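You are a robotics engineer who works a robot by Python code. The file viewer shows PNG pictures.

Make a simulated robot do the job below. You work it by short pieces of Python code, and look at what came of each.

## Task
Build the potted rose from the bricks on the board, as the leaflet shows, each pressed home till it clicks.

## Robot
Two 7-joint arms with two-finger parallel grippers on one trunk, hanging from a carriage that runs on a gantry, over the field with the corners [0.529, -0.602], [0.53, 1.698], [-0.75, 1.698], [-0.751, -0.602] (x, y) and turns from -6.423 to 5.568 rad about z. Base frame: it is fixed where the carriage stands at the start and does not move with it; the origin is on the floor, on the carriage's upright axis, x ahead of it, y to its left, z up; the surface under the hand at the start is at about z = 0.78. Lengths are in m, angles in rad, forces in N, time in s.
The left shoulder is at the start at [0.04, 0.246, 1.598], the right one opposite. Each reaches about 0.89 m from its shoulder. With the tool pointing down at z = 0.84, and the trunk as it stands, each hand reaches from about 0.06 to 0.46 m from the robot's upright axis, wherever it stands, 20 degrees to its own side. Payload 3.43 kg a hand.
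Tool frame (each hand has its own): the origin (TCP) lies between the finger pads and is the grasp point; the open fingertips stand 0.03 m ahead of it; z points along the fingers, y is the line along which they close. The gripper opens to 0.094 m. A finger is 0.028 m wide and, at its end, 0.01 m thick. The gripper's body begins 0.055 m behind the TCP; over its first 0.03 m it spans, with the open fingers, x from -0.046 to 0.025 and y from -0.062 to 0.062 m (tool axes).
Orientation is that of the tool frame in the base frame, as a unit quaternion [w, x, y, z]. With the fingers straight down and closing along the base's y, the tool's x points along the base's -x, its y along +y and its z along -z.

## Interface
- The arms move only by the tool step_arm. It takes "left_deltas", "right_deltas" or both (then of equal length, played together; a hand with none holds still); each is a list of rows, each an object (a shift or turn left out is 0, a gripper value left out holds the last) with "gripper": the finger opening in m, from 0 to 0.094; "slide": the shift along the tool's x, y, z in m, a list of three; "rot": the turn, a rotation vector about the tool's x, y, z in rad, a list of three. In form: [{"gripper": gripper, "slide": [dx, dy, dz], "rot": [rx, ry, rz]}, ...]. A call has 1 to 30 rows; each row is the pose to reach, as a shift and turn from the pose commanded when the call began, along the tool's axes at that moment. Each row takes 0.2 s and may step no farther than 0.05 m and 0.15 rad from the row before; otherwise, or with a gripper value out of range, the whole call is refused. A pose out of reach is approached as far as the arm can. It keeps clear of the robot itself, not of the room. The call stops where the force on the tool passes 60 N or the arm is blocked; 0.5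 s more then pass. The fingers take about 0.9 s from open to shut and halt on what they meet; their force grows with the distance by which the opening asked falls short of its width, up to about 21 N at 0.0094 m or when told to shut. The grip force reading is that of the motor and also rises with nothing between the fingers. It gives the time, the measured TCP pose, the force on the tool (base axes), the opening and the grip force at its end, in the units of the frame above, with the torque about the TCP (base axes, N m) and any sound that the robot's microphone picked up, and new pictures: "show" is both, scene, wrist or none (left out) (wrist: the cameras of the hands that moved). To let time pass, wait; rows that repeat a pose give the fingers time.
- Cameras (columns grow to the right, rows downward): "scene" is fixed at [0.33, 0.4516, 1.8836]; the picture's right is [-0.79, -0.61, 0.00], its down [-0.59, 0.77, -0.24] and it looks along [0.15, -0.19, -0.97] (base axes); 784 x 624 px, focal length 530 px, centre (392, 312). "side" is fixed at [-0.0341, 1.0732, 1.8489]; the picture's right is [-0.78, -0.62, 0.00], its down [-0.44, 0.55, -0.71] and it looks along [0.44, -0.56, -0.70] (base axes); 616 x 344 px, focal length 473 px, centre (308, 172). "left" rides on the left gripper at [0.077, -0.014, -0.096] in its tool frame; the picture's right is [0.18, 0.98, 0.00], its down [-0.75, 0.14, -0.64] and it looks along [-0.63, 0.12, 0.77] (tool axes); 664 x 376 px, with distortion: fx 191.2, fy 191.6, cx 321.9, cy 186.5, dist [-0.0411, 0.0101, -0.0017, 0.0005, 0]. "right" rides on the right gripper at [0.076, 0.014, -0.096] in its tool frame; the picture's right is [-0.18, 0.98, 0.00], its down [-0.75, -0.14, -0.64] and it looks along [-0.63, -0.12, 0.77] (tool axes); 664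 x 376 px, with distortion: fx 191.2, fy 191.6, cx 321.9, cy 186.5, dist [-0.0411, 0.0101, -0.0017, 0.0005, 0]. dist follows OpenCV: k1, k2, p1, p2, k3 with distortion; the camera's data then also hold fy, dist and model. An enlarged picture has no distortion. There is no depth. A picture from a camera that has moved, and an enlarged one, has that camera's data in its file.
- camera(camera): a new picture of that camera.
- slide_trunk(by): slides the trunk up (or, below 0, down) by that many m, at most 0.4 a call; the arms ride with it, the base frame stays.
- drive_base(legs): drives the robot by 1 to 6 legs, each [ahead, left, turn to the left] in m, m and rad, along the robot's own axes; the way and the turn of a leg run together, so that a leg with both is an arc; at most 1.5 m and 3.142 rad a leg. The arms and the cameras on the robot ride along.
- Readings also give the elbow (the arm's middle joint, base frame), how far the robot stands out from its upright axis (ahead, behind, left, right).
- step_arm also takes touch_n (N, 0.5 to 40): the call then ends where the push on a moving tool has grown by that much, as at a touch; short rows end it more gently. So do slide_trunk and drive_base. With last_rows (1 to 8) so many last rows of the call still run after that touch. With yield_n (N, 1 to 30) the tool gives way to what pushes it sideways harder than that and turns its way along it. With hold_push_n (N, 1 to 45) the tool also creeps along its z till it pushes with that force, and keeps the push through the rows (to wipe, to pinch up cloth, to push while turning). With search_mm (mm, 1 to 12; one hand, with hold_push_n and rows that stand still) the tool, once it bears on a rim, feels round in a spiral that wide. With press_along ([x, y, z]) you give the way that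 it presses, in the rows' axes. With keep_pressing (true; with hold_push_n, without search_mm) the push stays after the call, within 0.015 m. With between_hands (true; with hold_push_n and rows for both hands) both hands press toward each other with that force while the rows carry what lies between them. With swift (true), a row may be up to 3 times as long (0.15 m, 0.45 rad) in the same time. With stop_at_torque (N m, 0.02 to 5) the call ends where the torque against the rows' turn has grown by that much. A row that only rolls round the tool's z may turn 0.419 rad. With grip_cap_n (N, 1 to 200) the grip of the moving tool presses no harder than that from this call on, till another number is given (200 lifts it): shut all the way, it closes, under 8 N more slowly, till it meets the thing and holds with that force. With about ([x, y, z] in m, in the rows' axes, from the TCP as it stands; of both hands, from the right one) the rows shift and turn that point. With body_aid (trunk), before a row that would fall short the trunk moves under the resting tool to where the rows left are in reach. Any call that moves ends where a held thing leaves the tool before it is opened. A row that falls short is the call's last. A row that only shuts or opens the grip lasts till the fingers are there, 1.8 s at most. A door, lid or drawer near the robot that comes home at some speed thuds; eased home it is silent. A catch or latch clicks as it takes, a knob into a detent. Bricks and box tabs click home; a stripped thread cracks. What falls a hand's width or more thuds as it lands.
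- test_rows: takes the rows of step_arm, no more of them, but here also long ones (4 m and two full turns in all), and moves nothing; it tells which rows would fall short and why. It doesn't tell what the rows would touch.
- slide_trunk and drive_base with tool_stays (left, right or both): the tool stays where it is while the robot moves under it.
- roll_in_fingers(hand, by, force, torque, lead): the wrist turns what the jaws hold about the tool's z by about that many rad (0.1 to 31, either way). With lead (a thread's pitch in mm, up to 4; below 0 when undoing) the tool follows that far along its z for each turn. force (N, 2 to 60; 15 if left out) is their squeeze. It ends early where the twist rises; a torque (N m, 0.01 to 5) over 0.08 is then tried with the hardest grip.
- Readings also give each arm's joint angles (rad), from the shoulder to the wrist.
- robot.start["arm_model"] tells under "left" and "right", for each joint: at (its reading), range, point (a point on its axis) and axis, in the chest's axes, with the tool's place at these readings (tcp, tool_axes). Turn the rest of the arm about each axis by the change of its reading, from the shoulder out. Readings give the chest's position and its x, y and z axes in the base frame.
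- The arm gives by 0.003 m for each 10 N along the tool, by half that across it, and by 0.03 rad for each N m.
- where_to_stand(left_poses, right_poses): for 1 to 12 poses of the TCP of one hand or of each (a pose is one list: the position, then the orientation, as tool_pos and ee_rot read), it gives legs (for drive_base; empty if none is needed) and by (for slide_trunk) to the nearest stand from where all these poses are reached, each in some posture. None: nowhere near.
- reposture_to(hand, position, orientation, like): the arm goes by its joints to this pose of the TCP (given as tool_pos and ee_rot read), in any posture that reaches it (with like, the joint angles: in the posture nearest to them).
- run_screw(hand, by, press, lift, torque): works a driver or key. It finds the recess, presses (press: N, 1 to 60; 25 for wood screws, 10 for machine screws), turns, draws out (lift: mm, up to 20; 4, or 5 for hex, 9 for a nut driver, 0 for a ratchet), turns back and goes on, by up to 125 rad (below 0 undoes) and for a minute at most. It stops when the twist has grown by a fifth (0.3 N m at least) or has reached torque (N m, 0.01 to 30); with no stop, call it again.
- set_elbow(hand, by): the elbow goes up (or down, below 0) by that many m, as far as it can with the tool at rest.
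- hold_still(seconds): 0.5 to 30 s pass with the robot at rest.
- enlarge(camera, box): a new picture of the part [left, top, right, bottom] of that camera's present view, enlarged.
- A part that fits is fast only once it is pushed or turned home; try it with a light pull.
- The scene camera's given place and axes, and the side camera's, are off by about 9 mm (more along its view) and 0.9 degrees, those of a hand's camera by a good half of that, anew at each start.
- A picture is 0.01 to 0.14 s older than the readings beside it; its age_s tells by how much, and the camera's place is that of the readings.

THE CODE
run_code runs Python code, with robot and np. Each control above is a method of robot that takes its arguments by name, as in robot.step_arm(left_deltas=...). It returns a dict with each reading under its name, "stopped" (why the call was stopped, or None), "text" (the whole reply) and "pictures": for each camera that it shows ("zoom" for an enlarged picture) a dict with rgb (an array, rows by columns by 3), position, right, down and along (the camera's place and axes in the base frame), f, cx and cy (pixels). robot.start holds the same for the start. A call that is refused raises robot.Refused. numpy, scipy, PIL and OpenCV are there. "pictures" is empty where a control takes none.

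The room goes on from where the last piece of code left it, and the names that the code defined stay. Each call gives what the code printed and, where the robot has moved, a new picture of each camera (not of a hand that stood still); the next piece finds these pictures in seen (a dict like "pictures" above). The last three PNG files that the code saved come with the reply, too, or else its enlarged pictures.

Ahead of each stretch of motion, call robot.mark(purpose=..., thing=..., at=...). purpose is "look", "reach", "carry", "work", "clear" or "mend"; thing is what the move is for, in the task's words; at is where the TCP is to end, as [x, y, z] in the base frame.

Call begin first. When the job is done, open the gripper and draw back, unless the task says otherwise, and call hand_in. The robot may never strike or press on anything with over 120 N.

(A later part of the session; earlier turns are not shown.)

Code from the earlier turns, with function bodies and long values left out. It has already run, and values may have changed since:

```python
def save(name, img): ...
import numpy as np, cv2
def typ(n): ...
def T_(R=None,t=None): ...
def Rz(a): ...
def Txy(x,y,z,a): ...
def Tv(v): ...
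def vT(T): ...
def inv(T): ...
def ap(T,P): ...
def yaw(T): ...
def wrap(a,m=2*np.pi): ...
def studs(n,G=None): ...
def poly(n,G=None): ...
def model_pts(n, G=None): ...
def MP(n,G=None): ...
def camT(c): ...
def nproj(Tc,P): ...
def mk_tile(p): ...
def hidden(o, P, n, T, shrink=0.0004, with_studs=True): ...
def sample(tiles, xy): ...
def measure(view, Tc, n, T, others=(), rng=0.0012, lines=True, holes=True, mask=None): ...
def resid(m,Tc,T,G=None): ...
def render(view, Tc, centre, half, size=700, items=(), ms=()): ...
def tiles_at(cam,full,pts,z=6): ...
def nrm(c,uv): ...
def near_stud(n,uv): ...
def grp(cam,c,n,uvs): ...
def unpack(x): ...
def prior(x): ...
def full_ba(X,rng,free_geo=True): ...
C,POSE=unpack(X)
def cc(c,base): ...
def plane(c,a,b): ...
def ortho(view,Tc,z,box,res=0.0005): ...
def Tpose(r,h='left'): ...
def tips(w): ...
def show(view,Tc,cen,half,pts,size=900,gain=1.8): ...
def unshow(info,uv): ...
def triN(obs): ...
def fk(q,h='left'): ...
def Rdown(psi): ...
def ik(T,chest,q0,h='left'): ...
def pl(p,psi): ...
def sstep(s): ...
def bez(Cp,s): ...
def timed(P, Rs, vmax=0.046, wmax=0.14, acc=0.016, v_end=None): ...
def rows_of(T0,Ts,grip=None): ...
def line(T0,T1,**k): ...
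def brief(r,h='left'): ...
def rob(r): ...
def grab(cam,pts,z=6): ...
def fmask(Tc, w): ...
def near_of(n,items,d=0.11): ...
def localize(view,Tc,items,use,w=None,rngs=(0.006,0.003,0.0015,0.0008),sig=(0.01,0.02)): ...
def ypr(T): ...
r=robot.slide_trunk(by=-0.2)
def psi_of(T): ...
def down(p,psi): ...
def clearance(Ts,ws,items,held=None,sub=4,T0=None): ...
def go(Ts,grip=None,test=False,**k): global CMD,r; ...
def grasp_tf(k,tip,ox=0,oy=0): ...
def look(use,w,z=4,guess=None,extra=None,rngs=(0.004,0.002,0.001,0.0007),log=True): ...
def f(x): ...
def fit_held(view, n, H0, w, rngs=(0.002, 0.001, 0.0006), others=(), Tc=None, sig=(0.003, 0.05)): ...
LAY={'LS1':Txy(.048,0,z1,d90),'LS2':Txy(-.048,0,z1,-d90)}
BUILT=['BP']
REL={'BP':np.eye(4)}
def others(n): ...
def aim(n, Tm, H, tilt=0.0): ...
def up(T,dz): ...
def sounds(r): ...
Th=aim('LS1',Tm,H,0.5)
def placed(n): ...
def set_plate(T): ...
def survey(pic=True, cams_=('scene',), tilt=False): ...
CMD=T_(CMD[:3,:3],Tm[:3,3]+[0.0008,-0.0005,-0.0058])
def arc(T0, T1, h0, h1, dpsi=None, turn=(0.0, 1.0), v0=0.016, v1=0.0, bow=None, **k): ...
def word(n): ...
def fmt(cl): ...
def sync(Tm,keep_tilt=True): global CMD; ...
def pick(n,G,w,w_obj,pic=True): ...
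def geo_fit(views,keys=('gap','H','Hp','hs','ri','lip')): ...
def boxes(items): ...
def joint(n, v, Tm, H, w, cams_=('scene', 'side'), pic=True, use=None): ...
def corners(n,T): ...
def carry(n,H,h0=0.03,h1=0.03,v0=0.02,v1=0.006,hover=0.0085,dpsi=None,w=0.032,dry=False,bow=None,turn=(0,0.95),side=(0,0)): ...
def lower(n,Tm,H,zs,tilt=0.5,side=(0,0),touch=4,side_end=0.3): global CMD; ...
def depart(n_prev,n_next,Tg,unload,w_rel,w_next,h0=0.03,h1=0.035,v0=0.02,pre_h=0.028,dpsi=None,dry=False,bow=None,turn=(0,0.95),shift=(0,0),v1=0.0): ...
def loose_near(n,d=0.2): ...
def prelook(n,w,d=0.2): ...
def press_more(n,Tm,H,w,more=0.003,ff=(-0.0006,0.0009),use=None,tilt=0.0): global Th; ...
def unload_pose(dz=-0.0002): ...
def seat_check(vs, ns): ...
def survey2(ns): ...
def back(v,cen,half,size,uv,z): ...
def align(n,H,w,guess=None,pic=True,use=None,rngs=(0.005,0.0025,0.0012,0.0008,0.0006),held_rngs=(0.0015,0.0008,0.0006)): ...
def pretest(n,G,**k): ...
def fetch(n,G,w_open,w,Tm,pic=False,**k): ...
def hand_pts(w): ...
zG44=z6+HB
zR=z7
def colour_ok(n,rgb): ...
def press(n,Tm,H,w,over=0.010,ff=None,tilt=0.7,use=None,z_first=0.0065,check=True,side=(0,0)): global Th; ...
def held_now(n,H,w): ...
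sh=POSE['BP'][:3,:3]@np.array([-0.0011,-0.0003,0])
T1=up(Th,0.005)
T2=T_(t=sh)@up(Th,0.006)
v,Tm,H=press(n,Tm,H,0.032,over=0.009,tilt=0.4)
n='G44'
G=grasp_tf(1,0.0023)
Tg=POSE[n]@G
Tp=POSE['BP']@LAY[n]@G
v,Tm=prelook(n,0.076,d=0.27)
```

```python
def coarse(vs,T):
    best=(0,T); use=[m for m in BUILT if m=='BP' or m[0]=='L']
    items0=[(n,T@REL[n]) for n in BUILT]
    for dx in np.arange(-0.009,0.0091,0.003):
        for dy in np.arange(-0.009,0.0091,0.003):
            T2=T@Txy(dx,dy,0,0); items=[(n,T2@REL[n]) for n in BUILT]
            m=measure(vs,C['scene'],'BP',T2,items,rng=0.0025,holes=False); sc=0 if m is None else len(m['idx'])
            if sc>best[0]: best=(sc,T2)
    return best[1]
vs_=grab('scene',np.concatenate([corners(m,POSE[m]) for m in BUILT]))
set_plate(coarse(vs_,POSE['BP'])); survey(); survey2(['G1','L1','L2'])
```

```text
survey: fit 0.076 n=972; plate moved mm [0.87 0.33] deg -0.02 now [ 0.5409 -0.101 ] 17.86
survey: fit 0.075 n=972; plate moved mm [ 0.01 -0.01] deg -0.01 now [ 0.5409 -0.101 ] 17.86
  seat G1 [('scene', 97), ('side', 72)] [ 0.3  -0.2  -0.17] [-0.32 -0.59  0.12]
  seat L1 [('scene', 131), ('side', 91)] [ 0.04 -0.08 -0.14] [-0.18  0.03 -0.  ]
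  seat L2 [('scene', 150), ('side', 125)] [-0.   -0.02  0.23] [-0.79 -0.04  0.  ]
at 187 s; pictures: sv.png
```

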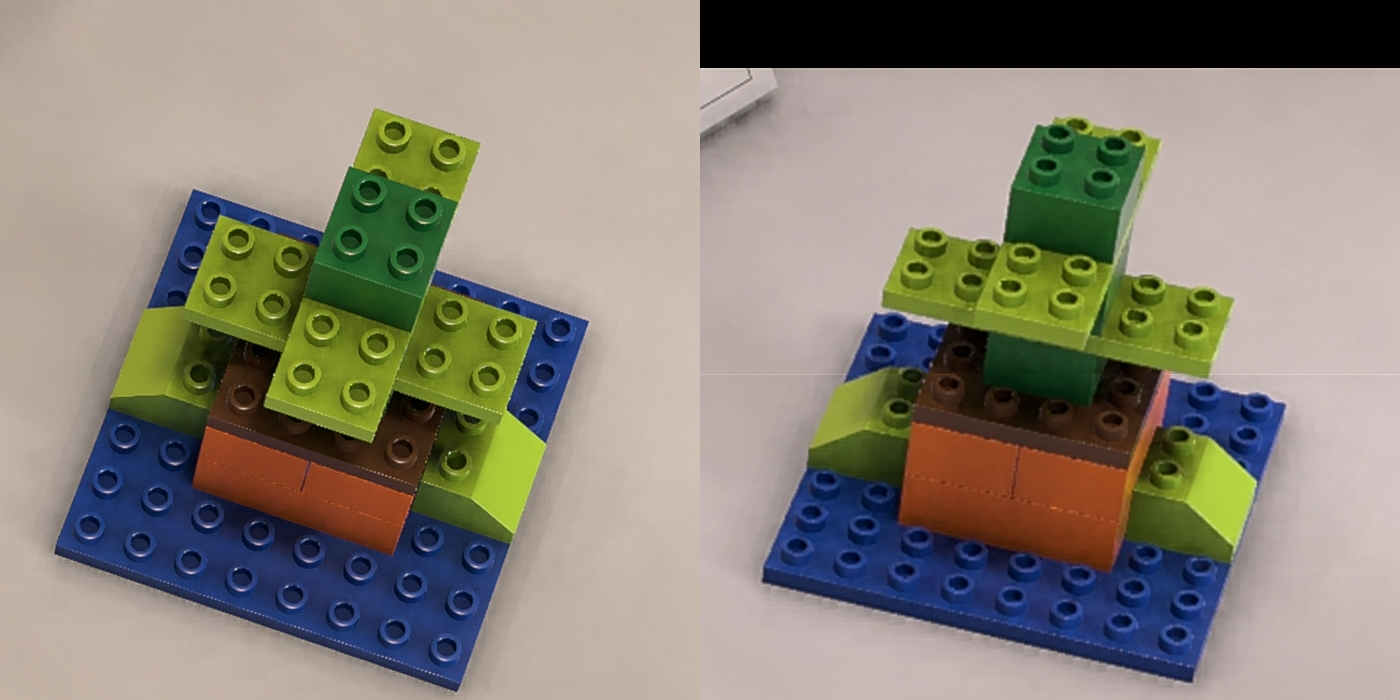

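```python
def settle(n,Tm,H,w,v,tol=0.45,z=0.0062,tilt=0.4,side=(0,0),tries=2):
    # shift over the studs and measure again, only while it is too far off to press
    for i in range(tries):
        if np.hypot(*v['off'][:2])<=tol: break
        Th=aim(n,Tm,H,tilt); z0=CMD[2,3]-Th[2,3]; sd=T_(t=POSE['BP'][:3,:3]@np.r_[side,0])
        Ts=([up(sd@Th,(z0+z)/2)] if z0-z>0.002 else [])+[up(Th,z)]*2
        go(Ts); print(sounds(r))
        v,Tm,H=align(n,H,w,guess=up(POSE['BP']@LAY[n]@inv(H),z),rngs=(0.003,0.0015,0.0008,0.0006)); tol=0.6
    return v,Tm,H
v,Tm,H=fetch(n,G,0.076,0.064,Tm,pic=True,v0=0.03,h0=0.09,h1=0.035,v1=0.008,hover=0.0105)
```

```text
down R2:16.6@4 rim0:46.4@4 P1:61.4@4 R1:78.6@4
t 189.9 stop: None pos [0.6815, 0.2768, 0.8189] ypr [-92.11  -0.    -0.16] F [0.3, -0.3, 0.3] M [-0.01, -0.04, -0.02] w 0.0629 gF 21.2 q [1.157, 0.922, -2.026, 1.407, -0.759, -0.124, 0.888]
[] [-0.19, -0.01, -0.02]
held fit 0.029 n=255 shift [ 0.86  0.09 -0.32] deg [-0.27 -0.21  0.1 ]
14 rows; top z 0.967 turn 20 G1:6.0@14 R2:21.8@1 L1:25.1@14 rim0:30.4@1
t 193.2 stop: None pos [0.5422, -0.1075, 0.9414] ypr [-72.18  -0.28   0.2 ] F [-0.8, 0.2, 0.7] M [0.03, -0.01, -0.02] w 0.0629 gF 21.0 q [1.337, 0.098, -1.868, 1.379, -1.213, -0.173, 2.032]
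[]
align: fits 0.056/0.036 mm n=391/253 | brick off A,B,z mm [-0.81 -1.26  9.13] rot(A,B,z) deg [-0.21 -0.37 -0.08] | tool-CMD [-0.47 -1.41 -1.33] [-0.17 -0.11  0.06] | H [ 0.86  0.12 32.02]
at 193 s; pictures: scene, left, side, held.png, al.png
```

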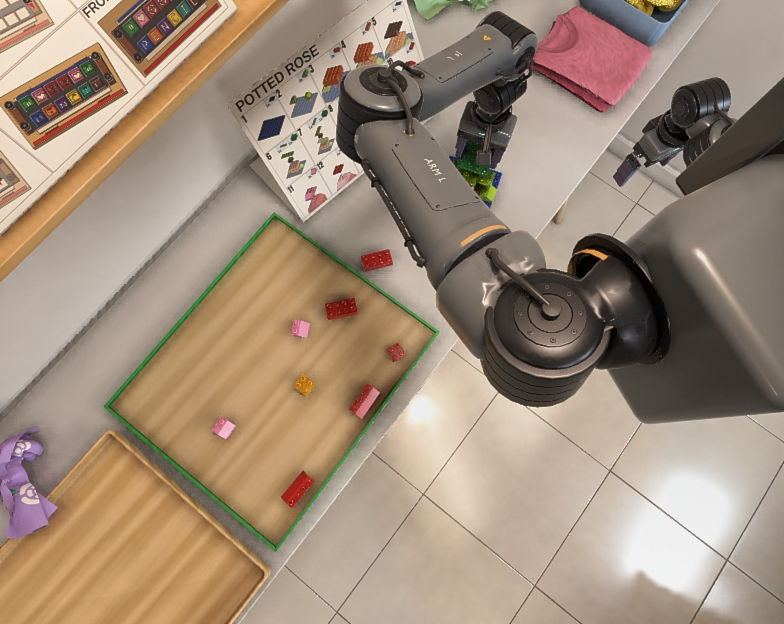

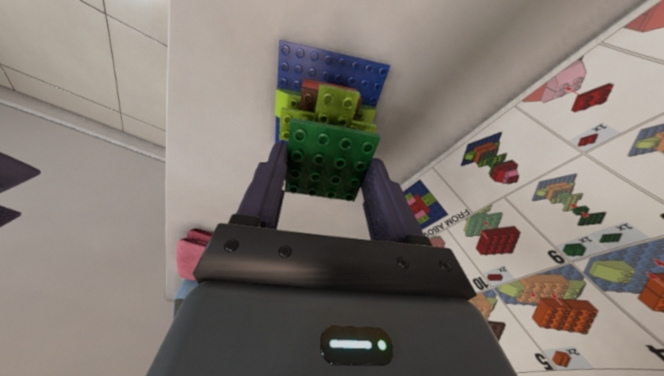

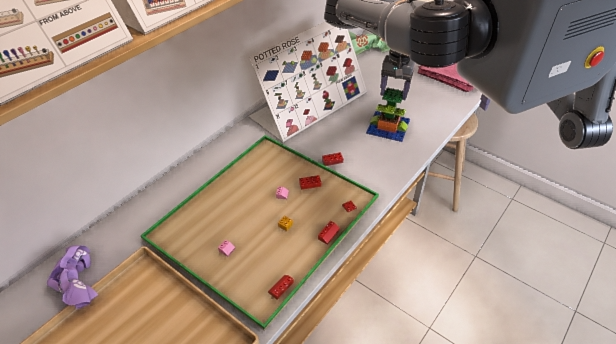

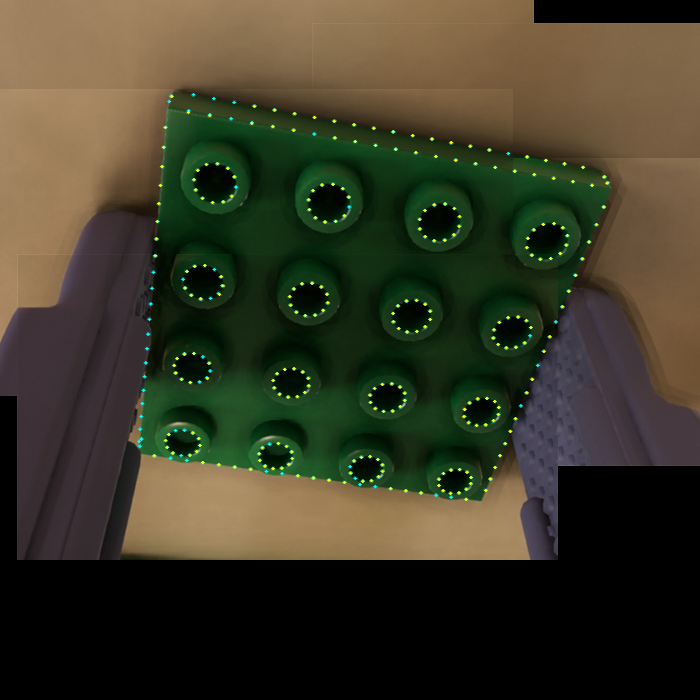

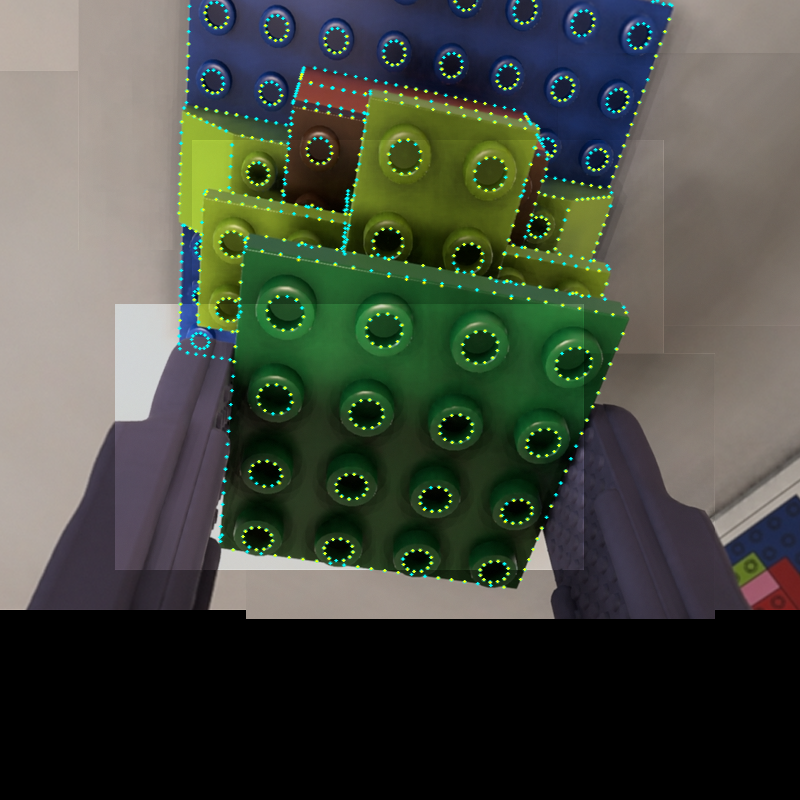

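```python
v,Tm,H=settle(n,Tm,H,0.064,v,tilt=0.6)
assert np.hypot(*v['off'][:2])<0.9
v,Tm,H=press(n,Tm,H,0.064,over=0.009,tilt=0.3)
```

```text
t 193.8 stop: None pos [0.5415, -0.107, 0.94] ypr [-72.02   0.17  -0.55] F [0.0, -0.9, 0.3] M [0.0, -0.03, 0.0] w 0.0629 gF 20.9 q [1.333, 0.103, -1.866, 1.372, -1.211, -0.162, 2.021]
[]
align: fits 0.056/0.026 mm n=384/254 | brick off A,B,z mm [-0.13 -0.29  7.65] rot(A,B,z) deg [ 0.03  0.22 -0.05] | tool-CMD [-0.32 -1.71  0.18] [-0.22  0.01 -0.34] | H [ 0.84  0.16 32.08]
t 195.7 stop: None pos [0.5415, -0.1068, 0.9309] ypr [-72.18  -0.18  -0.44] F [0.3, -0.9, 21.9] M [0.11, 0.06, 0.02] w 0.0629 gF 20.7 q [1.316, 0.103, -1.871, 1.363, -1.197, -0.175, 2.011]
['heard: click'] mean F [0.4, -0.8, 21.83]
align: fits 0.046/0.027 mm n=380/245 | brick off A,B,z mm [ 0.02 -0.13 -0.28] rot(A,B,z) deg [-0.14  0.2  -0.06] | tool-CMD [ 1.8  -4.89  8.91] [-0.3  -0.13 -0.35] | H [ 0.83  0.14 32.09]
at 196 s; pictures: scene, left, side, al.png
```

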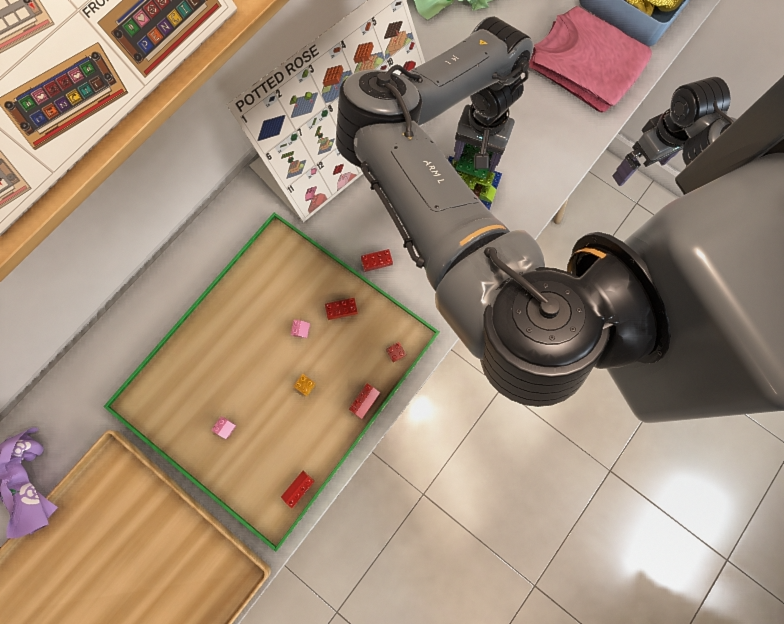

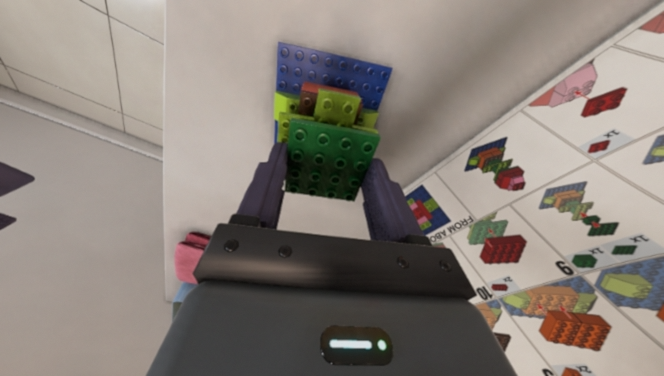

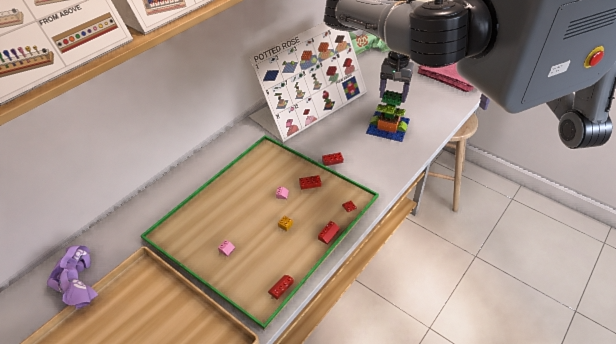

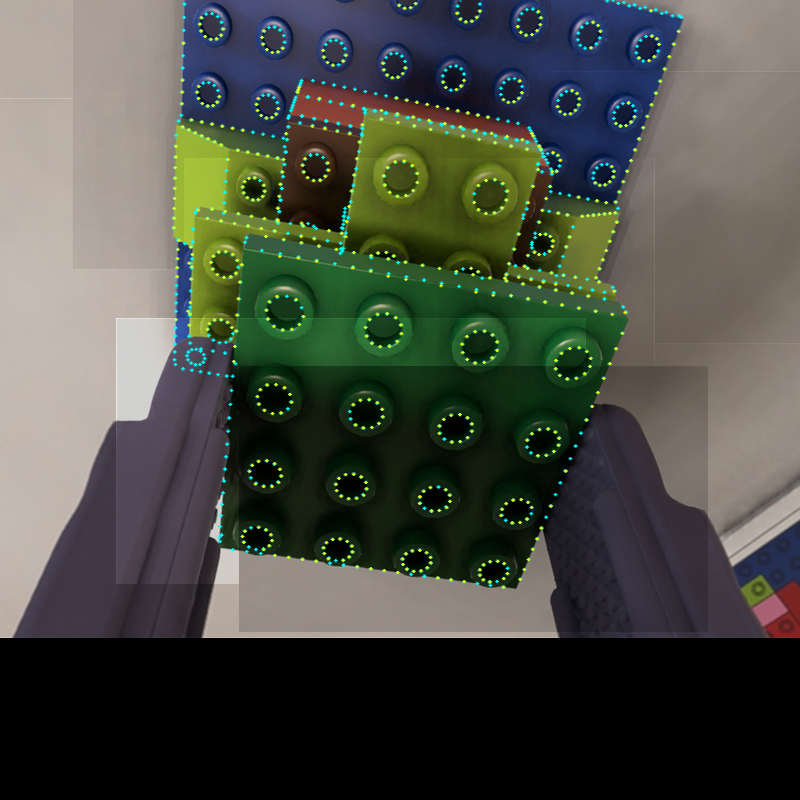

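```python
placed('G44')
LAY['R1']=Txy(0,-0.016,zR,np.pi); LAY['R2']=Txy(0,0.016,zR,np.pi)
n='R1'; G=grasp_tf(1,0.009); Tg=POSE[n]@G; Tp=POSE['BP']@LAY[n]@G; print(ypr(Tg),ypr(Tp),fmt(clearance([Tp],[0.064],others(n),T0=up(Tp,0.03))))
print(fmt(clearance([Tg],[0.074],others(n),T0=up(Tg,0.03))))
Ts=depart('G44',n,Tg,unload_pose(0.0001),0.074,0.074,pre_h=0.03,h1=0.08,v0=0.018,h0=0.025,dry=True)
```

```text
[-36.92796866   0.           0.        ] [-72.14369828   0.           0.        ] G44:4.3@1 G1:21.1@1 L1:34.3@1 G2:39.8@1
rim0:2.9@1 R2:60.9@1 rim3:135.0@1 rim1:183.3@1
10 rows; top z 0.961 turn 35 G44:4.2@1 R1:15.9@10 rim0:17.2@10 G1:20.4@1 | at grasp rim0:2.9@1 R2:60.9@1 rim3:135.0@1 rim1:183.3@1
every row is in reach
at 196 s; pictures: scene, side
```

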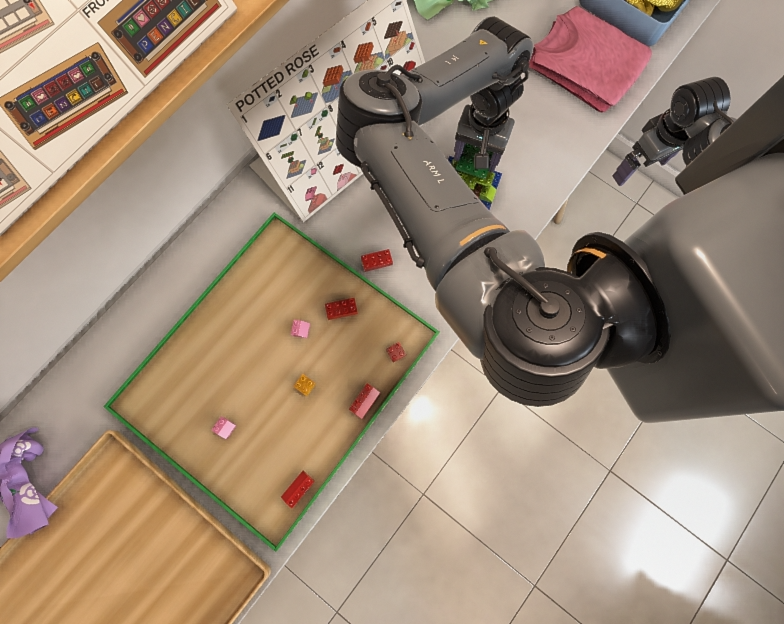

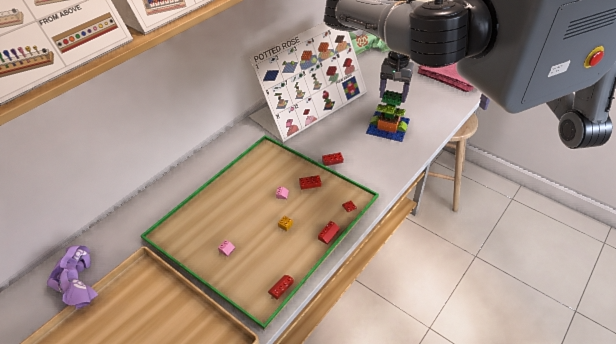

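```python
depart('G44',n,Tg,unload_pose(0.0001),0.074,0.074,pre_h=0.03,h1=0.08,v0=0.018,h0=0.025)
survey2(['G44'])
v,Tm=prelook(n,0.074,d=0.27)
Pz=np.array([[x,0.2054+(x-0.3894)*0.0247,0.7995] for x in np.arange(0.55,0.67,0.005)])
a,ia=show(v,v['Tc'],POSE[n][:3,3]+[0,0.02,0.01],0.09,Pz,800,1.1); save('t.png',a)
```

```text
10 rows; top z 0.961 turn 35 G44:4.2@1 R1:15.9@10 rim0:17.2@10 G1:20.4@1 | at grasp rim0:2.9@1 R2:60.9@1 rim3:135.0@1 rim1:183.3@1
t 196.6 stop: None pos [0.5423, -0.1041, 0.9323] ypr [-7.202e+01  3.000e-02 -1.600e-01] F [0.3, -0.5, -0.4] M [0.01, 0.0, 0.04] w 0.0737 gF 0.1 q [1.318, 0.099, -1.869, 1.361, -1.203, -0.178, 2.014]
[]
t 198.9 stop: None pos [0.5916, 0.1563, 0.8471] ypr [-37.2    0.11  -0.04] F [0.2, 0.6, -0.7] M [0.05, 0.0, 0.03] w 0.0737 gF 0.1 q [1.126, 0.78, -1.916, 1.672, -0.934, -0.372, 2.182]
[] elbow [0.5822, 0.3897, 1.2766]
survey: fit 0.073 n=1015; plate moved mm [-0.49  1.14] deg 0.03 now [ 0.5404 -0.0999] 17.89
  seat G44 [('scene', 253), ('side', 218)] [-0.06  0.02  0.08] [-0.1  -0.18 -0.07]
look: med 0.028 mm, 3 bricks tool [0.5913 0.1603 0.8499] [-37.33   0.29  -0.12] minus CMD mm [-0.17 -1.43  0.19] yaw -0.40 minus read [-0.3  4.   2.8]
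at 199 s; pictures: scene, left, side, sv.png, t.png
```

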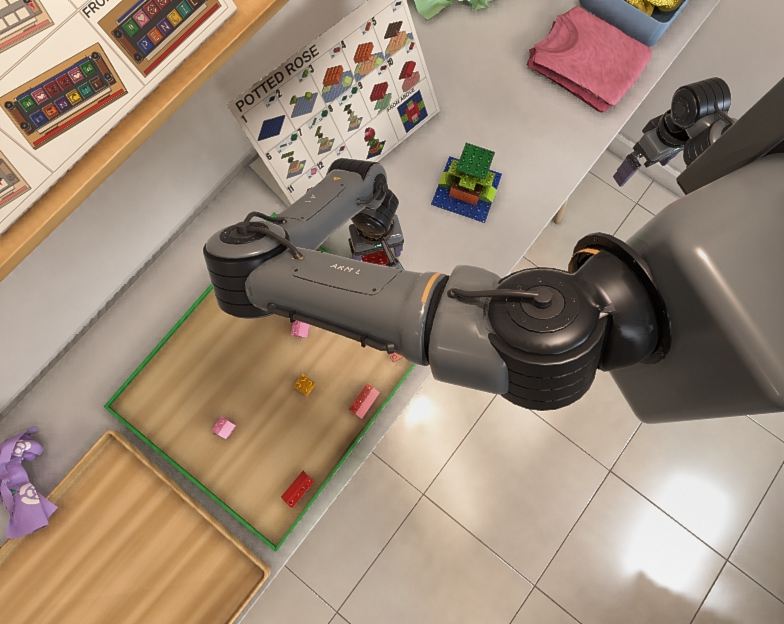

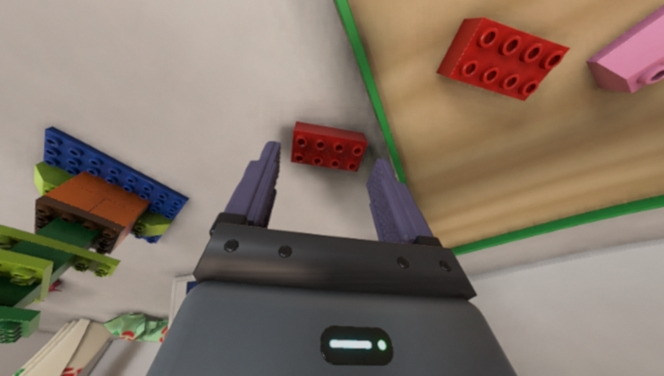

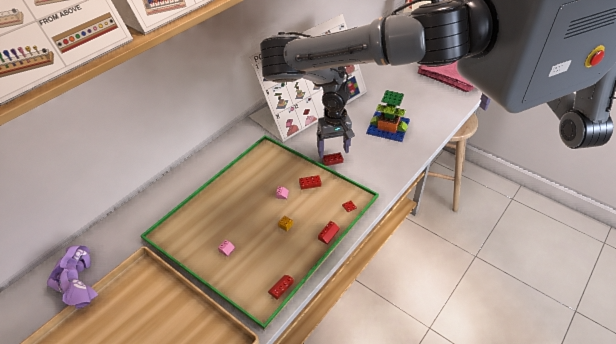

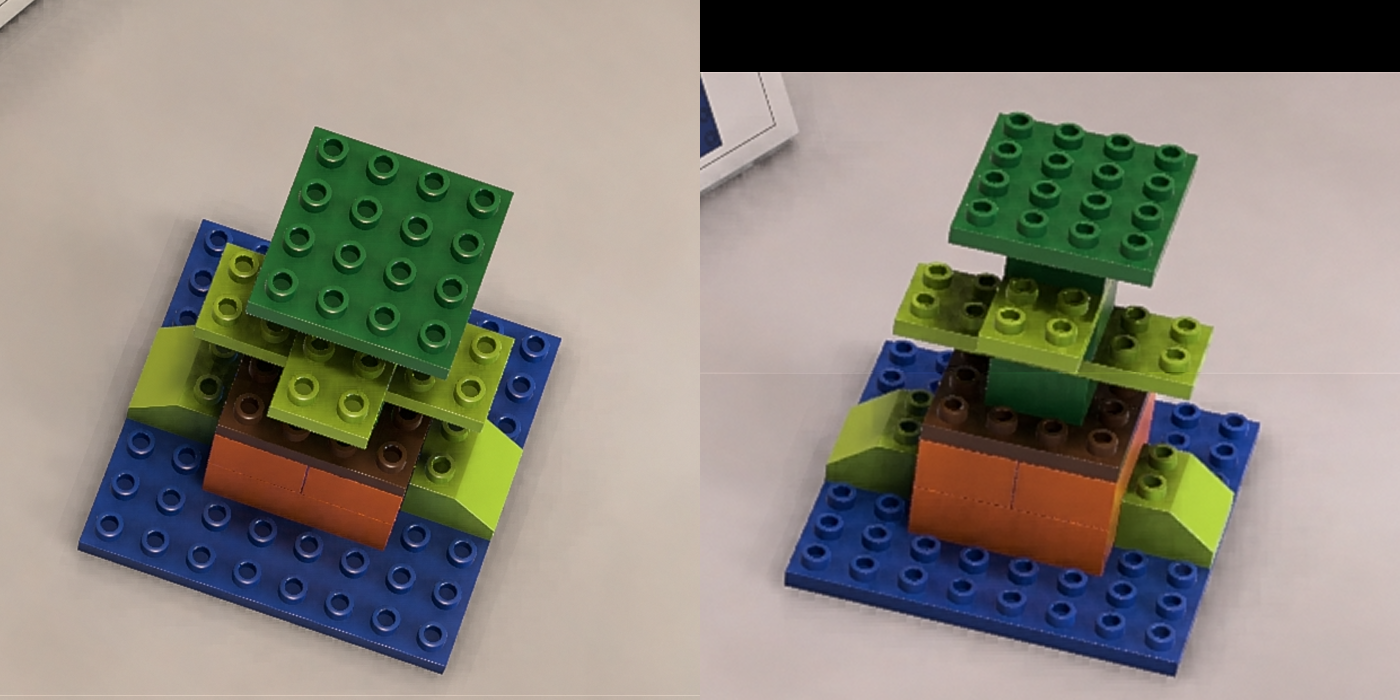

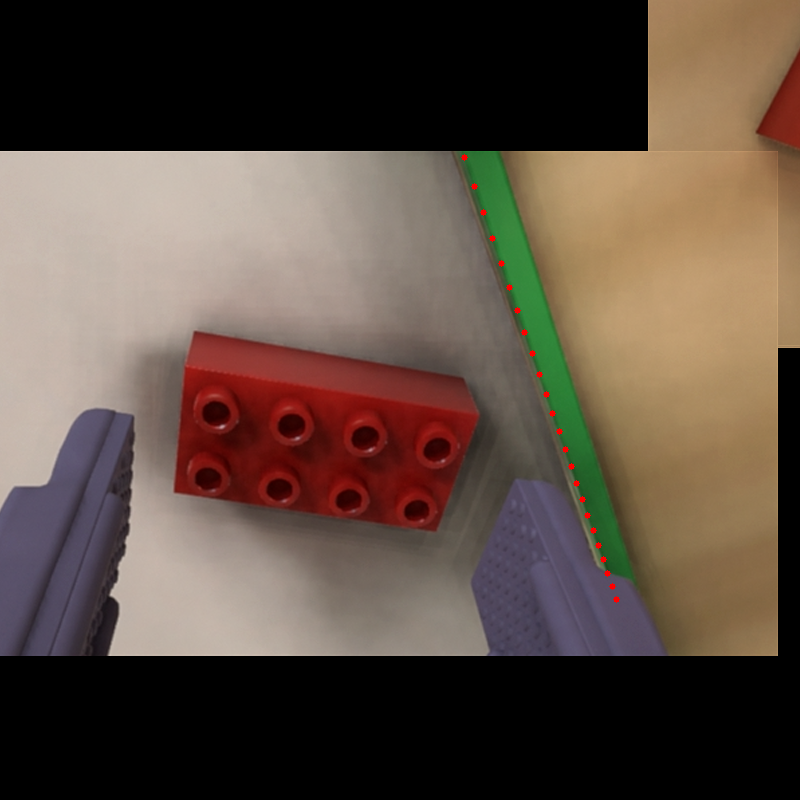

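```python
v,Tm,H=fetch(n,G,0.074,0.064,Tm,pic=False,v0=0.03,h0=0.13,h1=0.035,v1=0.008,hover=0.0095)
```

```text
down rim0:2.9@4 R2:60.9@4 rim3:135.0@4 rim1:183.3@4
t 201.5 stop: None pos [0.5918, 0.1579, 0.8157] ypr [-36.47   0.25   0.04] F [-0.7, 0.5, -0.1] M [0.02, 0.01, -0.01] w 0.0628 gF 21.3 q [1.094, 0.744, -1.953, 1.595, -0.862, -0.358, 2.157]
[] [0.2, 0.01, -0.18]
held fit 0.022 n=152 shift [-0.61  0.16 -0.3 ] deg [-0.14 -0.2   0.23]
12 rows; top z 0.982 turn -35 G44:5.0@12 rim0:5.6@1 G1:11.4@12 L1:30.6@12
t 204.6 stop: None pos [0.5486, -0.1188, 0.9553] ypr [-7.161e+01  7.000e-02  9.000e-02] F [-1.0, 0.3, -0.1] M [0.01, 0.01, 0.02] w 0.0628 gF 20.9 q [1.351, 0.075, -1.843, 1.337, -1.239, -0.148, 2.028]
[]
align: fits 0.057/0.034 mm n=328/149 | brick off A,B,z mm [ 1.56 -0.57  9.53] rot(A,B,z) deg [-0.14  0.22  0.16] | tool-CMD [ 1.86 -0.12 -0.09] [ 0.36 -0.01 -0.1 ] | H [-0.49  0.04 38.58]
at 205 s; pictures: scene, left, side, al.png
```

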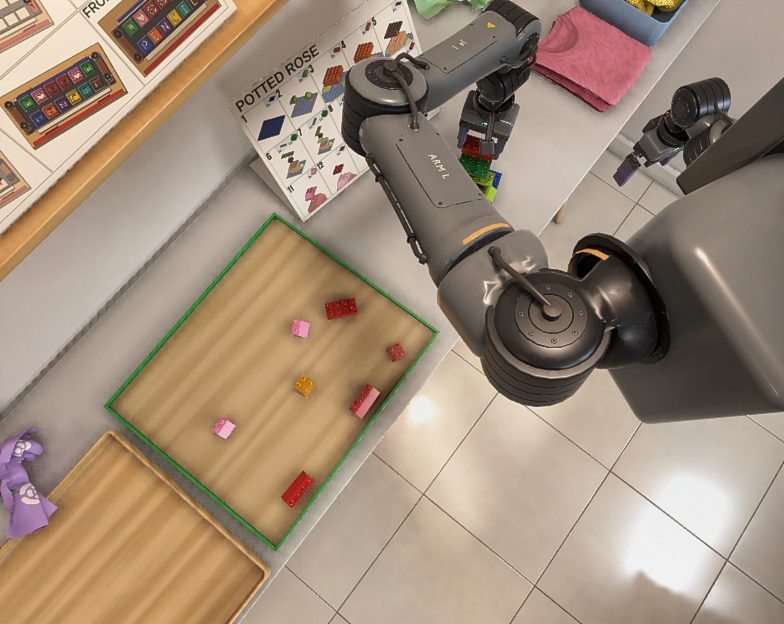

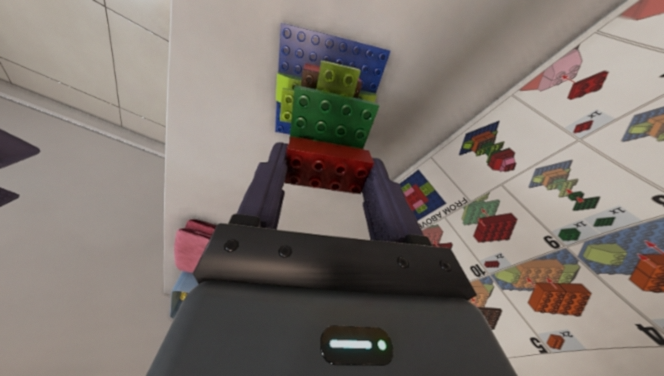

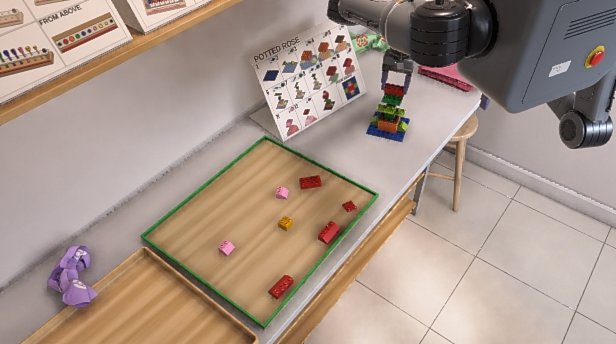

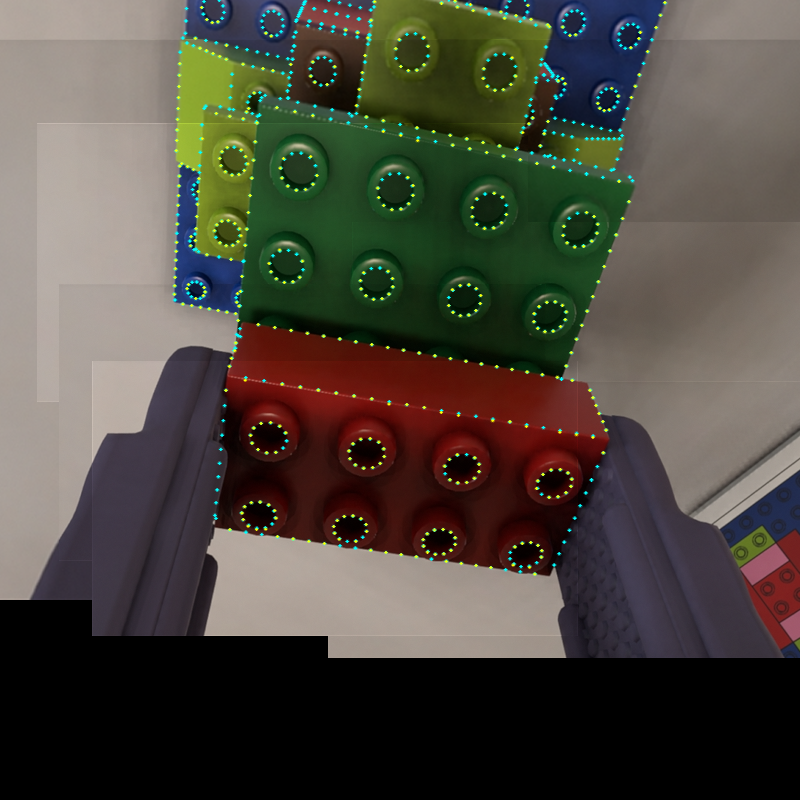

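```python
v,Tm,H=settle(n,Tm,H,0.064,v,tilt=0.5)
assert np.hypot(*v['off'][:2])<0.9
v,Tm,H=press(n,Tm,H,0.064,over=0.009,tilt=0.3)
```

```text
t 205.4 stop: None pos [0.5452, -0.1183, 0.9505] ypr [-7.161e+01  7.000e-02  9.000e-02] F [-0.6, -0.9, 0.7] M [-0.01, 0.0, 0.03] w 0.0628 gF 21.0 q [1.346, 0.072, -1.847, 1.335, -1.236, -0.154, 2.028]
[]
align: fits 0.052/0.039 mm n=327/152 | brick off A,B,z mm [-0.09 -0.31  6.74] rot(A,B,z) deg [-0.2   0.11  0.28] | tool-CMD [ 1.87 -0.34  0.48] [ 0.56 -0.09 -0.2 ] | H [-0.54  0.08 38.61]
t 207.3 stop: None pos [0.5463, -0.1184, 0.9449] ypr [-72.02  -0.28   0.2 ] F [-0.4, -0.5, 21.6] M [0.01, 0.0, 0.01] w 0.0628 gF 21.1 q [1.332, 0.072, -1.852, 1.33, -1.223, -0.166, 2.014]
['heard: click'] mean F [1.02, -1.01, 19.77]
align: fits 0.057/0.031 mm n=353/157 | brick off A,B,z mm [-0.05 -0.21 -0.07] rot(A,B,z) deg [-0.7  -0.03 -0.1 ] | tool-CMD [ 3.77 -3.38  9.41] [ 0.42 -0.53 -0.14] | H [-0.6   0.11 38.62]
at 207 s; pictures: scene, left, side, al.png
```

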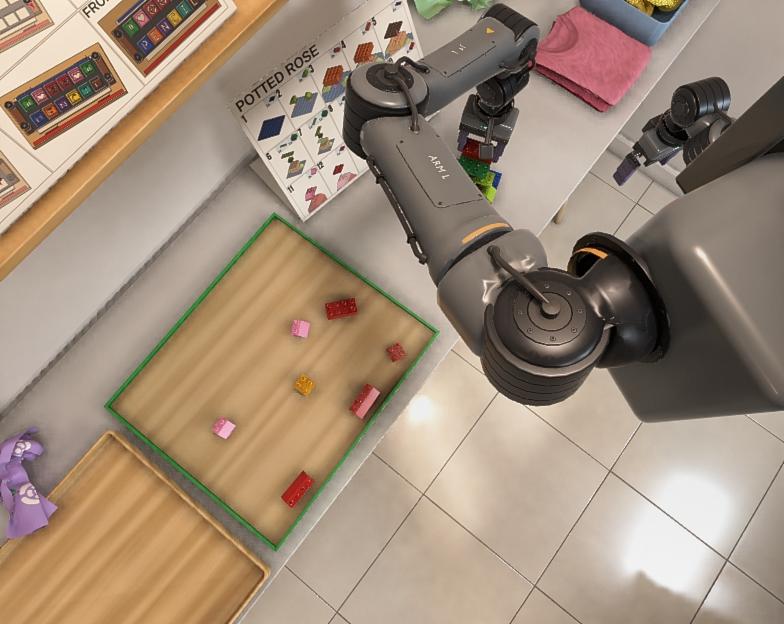

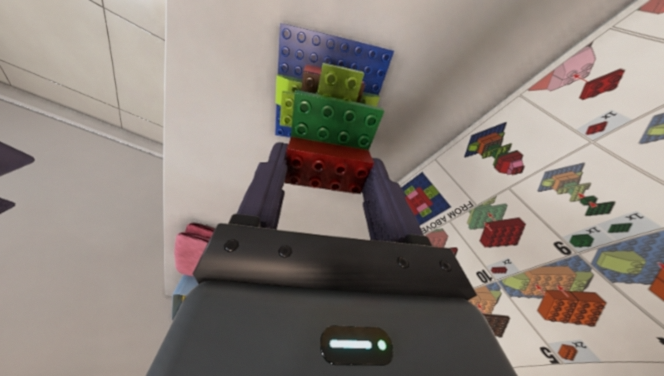

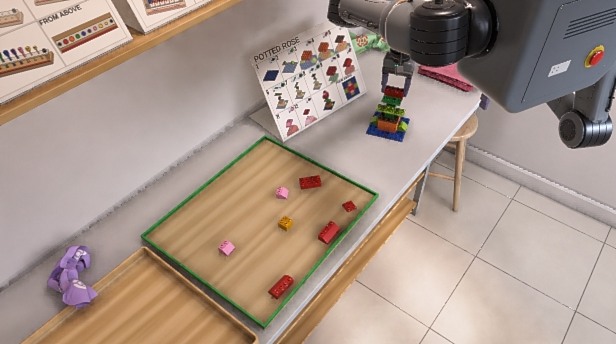

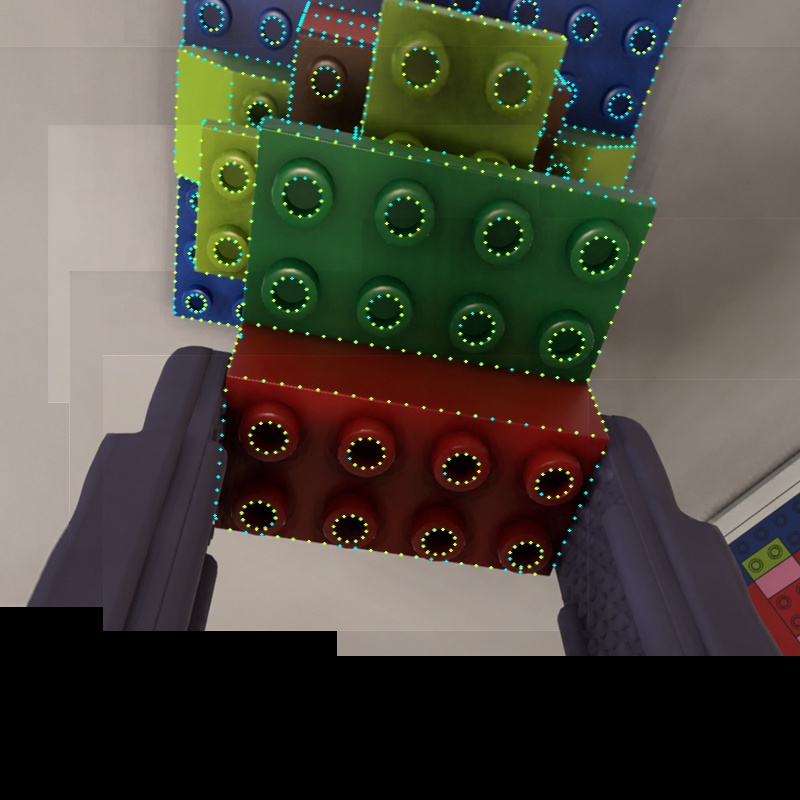

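```python
placed('R1')
n='R2'; G=grasp_tf(1,0.009); Tg=POSE[n]@G; Tp=POSE['BP']@LAY[n]@G; print(ypr(Tg),ypr(Tp),fmt(clearance([Tp],[0.064],others(n),T0=up(Tp,0.03))))
depart('R1',n,Tg,unload_pose(0.0001),0.076,0.076,pre_h=0.028,h1=0.08,v0=0.024,h0=0.025)
survey2(['R1','G44'])
v,Tm=prelook(n,0.076,d=0.27)
```

```text
[-39.50869637   0.           0.        ] [-72.11457115   0.           0.        ] R1:2.1@1 G44:4.3@1 G1:21.1@1 L1:34.3@1
13 rows; top z 0.978 turn 33 R1:4.4@1 G44:8.9@1 R2:14.9@13 G1:25.6@1 | at grasp P1:18.9@1 rim0:28.8@1 RP:91.3@1 rim3:136.2@1
t 208.2 stop: None pos [0.544, -0.119, 0.9461] ypr [-72.02   0.     0.  ] F [0.7, -0.7, -0.2] M [-0.01, -0.01, -0.01] w 0.0767 gF 0.0 q [1.333, 0.068, -1.85, 1.321, -1.23, -0.157, 2.009]
[]
t 211.2 stop: None pos [0.5786, 0.2895, 0.8534] ypr [-39.05   0.     0.  ] F [0.5, -0.2, -0.2] M [-0.02, 0.0, 0.0] w 0.0767 gF 0.0 q [1.141, 1.136, -2.019, 1.834, -0.778, -0.368, 1.909]
[] elbow [0.5392, 0.499, 1.314]
survey: fit 0.079 n=1058; plate moved mm [-0.31  0.48] deg -0.09 now [ 0.5401 -0.0994] 17.79
  seat R1 [('scene', 160), ('side', 112)] [-0.05 -0.    0.14] [-0.35 -0.05 -0.07]
  seat G44 [('scene', 135), ('side', 123)] [-0.04  0.18  0.12] [ 0.54 -0.03 -0.1 ]
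look: med 0.045 mm, 2 bricks tool [0.5792 0.2942 0.8558] [-39.27   0.12  -0.4 ] minus CMD mm [-1.47  0.34  0.19] yaw 0.24 minus read [0.6 4.7 2.4]
at 211 s; pictures: scene, left, side, sv.png, t.png
```

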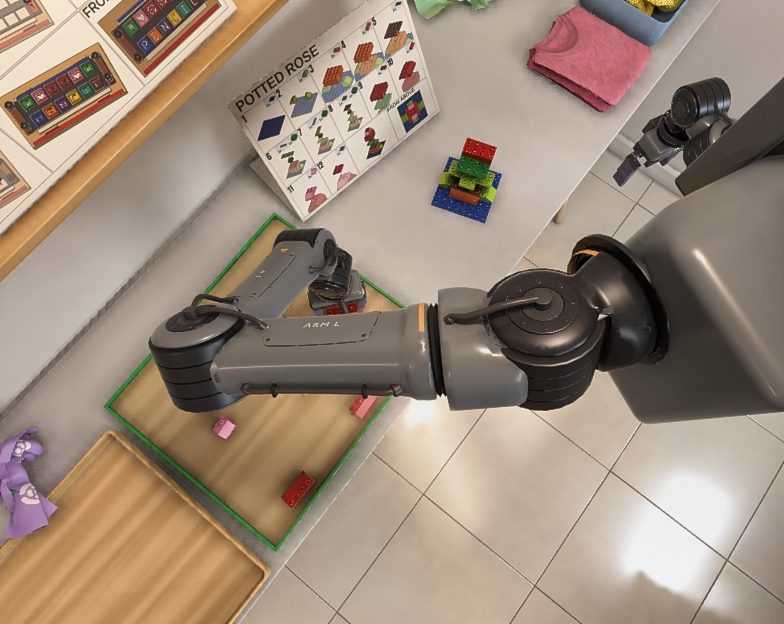

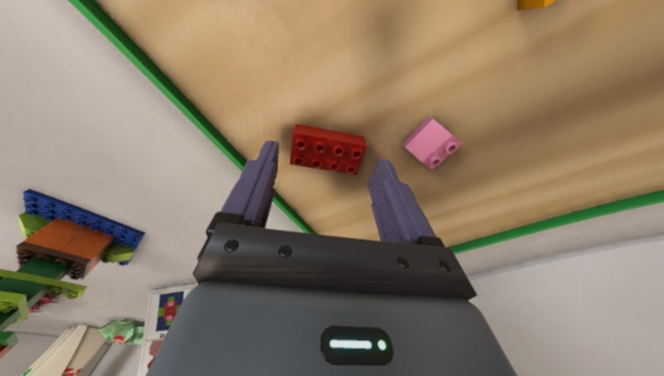

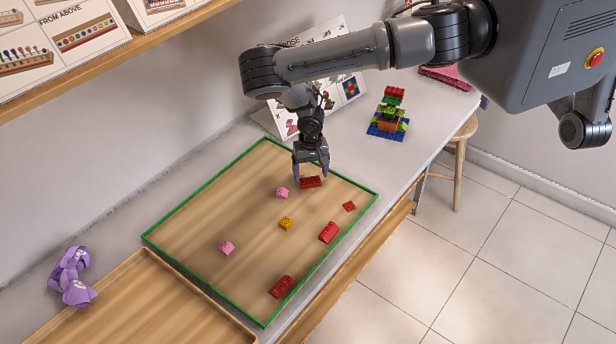

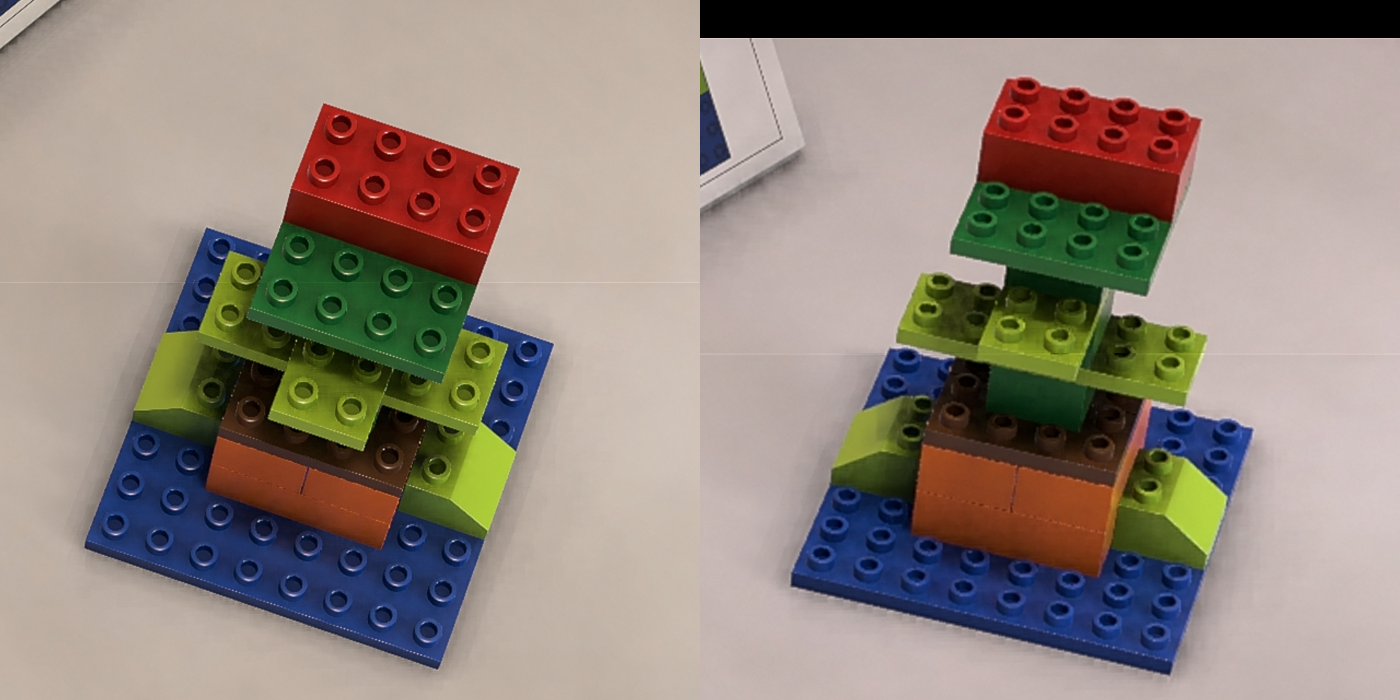

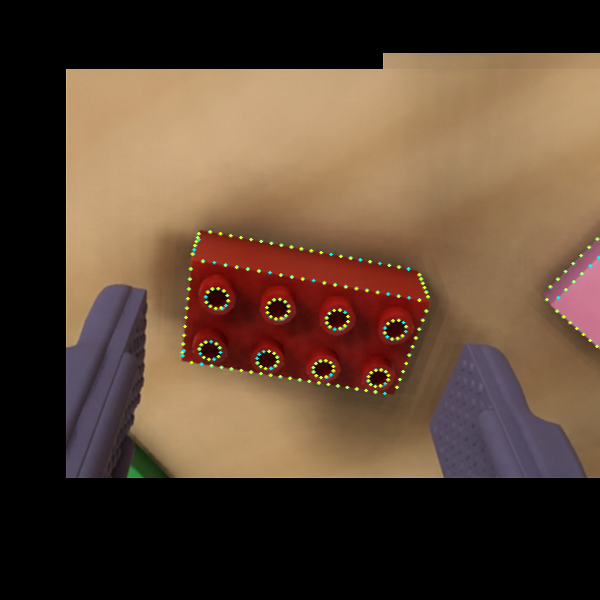

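```python
G=grasp_tf(1,0.009,oy=-0.0007)
v,Tm,H=fetch(n,G,0.076,0.064,Tm,pic=False,v0=0.03,h0=0.12,h1=0.035,v1=0.010,hover=0.0095,side=(0,0.0045))
```

```text
down P1:18.8@4 rim0:29.2@4 RP:90.6@4 rim3:135.8@4
t 213.5 stop: None pos [0.5808, 0.2904, 0.8252] ypr [-39.52   0.07  -0.15] F [-0.7, 0.2, -0.3] M [-0.01, 0.02, -0.01] w 0.0627 gF 20.7 q [1.084, 1.086, -2.025, 1.751, -0.716, -0.356, 1.871]
[] [0.18, 0.0, 0.18]
held fit 0.024 n=151 shift [-0.26  0.14 -0.23] deg [-0.18 -0.08  0.01]
14 rows; top z 0.984 turn -33 R1:4.6@13 G44:5.0@14 G1:11.5@14 P1:25.2@1
t 216.7 stop: None pos [0.5345, -0.0839, 0.9556] ypr [-72.18  -0.12   0.23] F [-0.4, 1.5, 0.0] M [0.0, 0.04, -0.02] w 0.0627 gF 20.8 q [1.393, 0.166, -1.906, 1.525, -1.197, -0.164, 2.105]
[]
align: fits 0.047/0.086 mm n=495/28 | brick off A,B,z mm [1.19 4.01 9.27] rot(A,B,z) deg [ 1.41  0.21 -0.72] | tool-CMD [ 1.66 -0.5   0.31] [ 0.   -0.23 -0.05] | H [-0.31 -0.07 39.32]
at 217 s; pictures: scene, left, side, al.png
```

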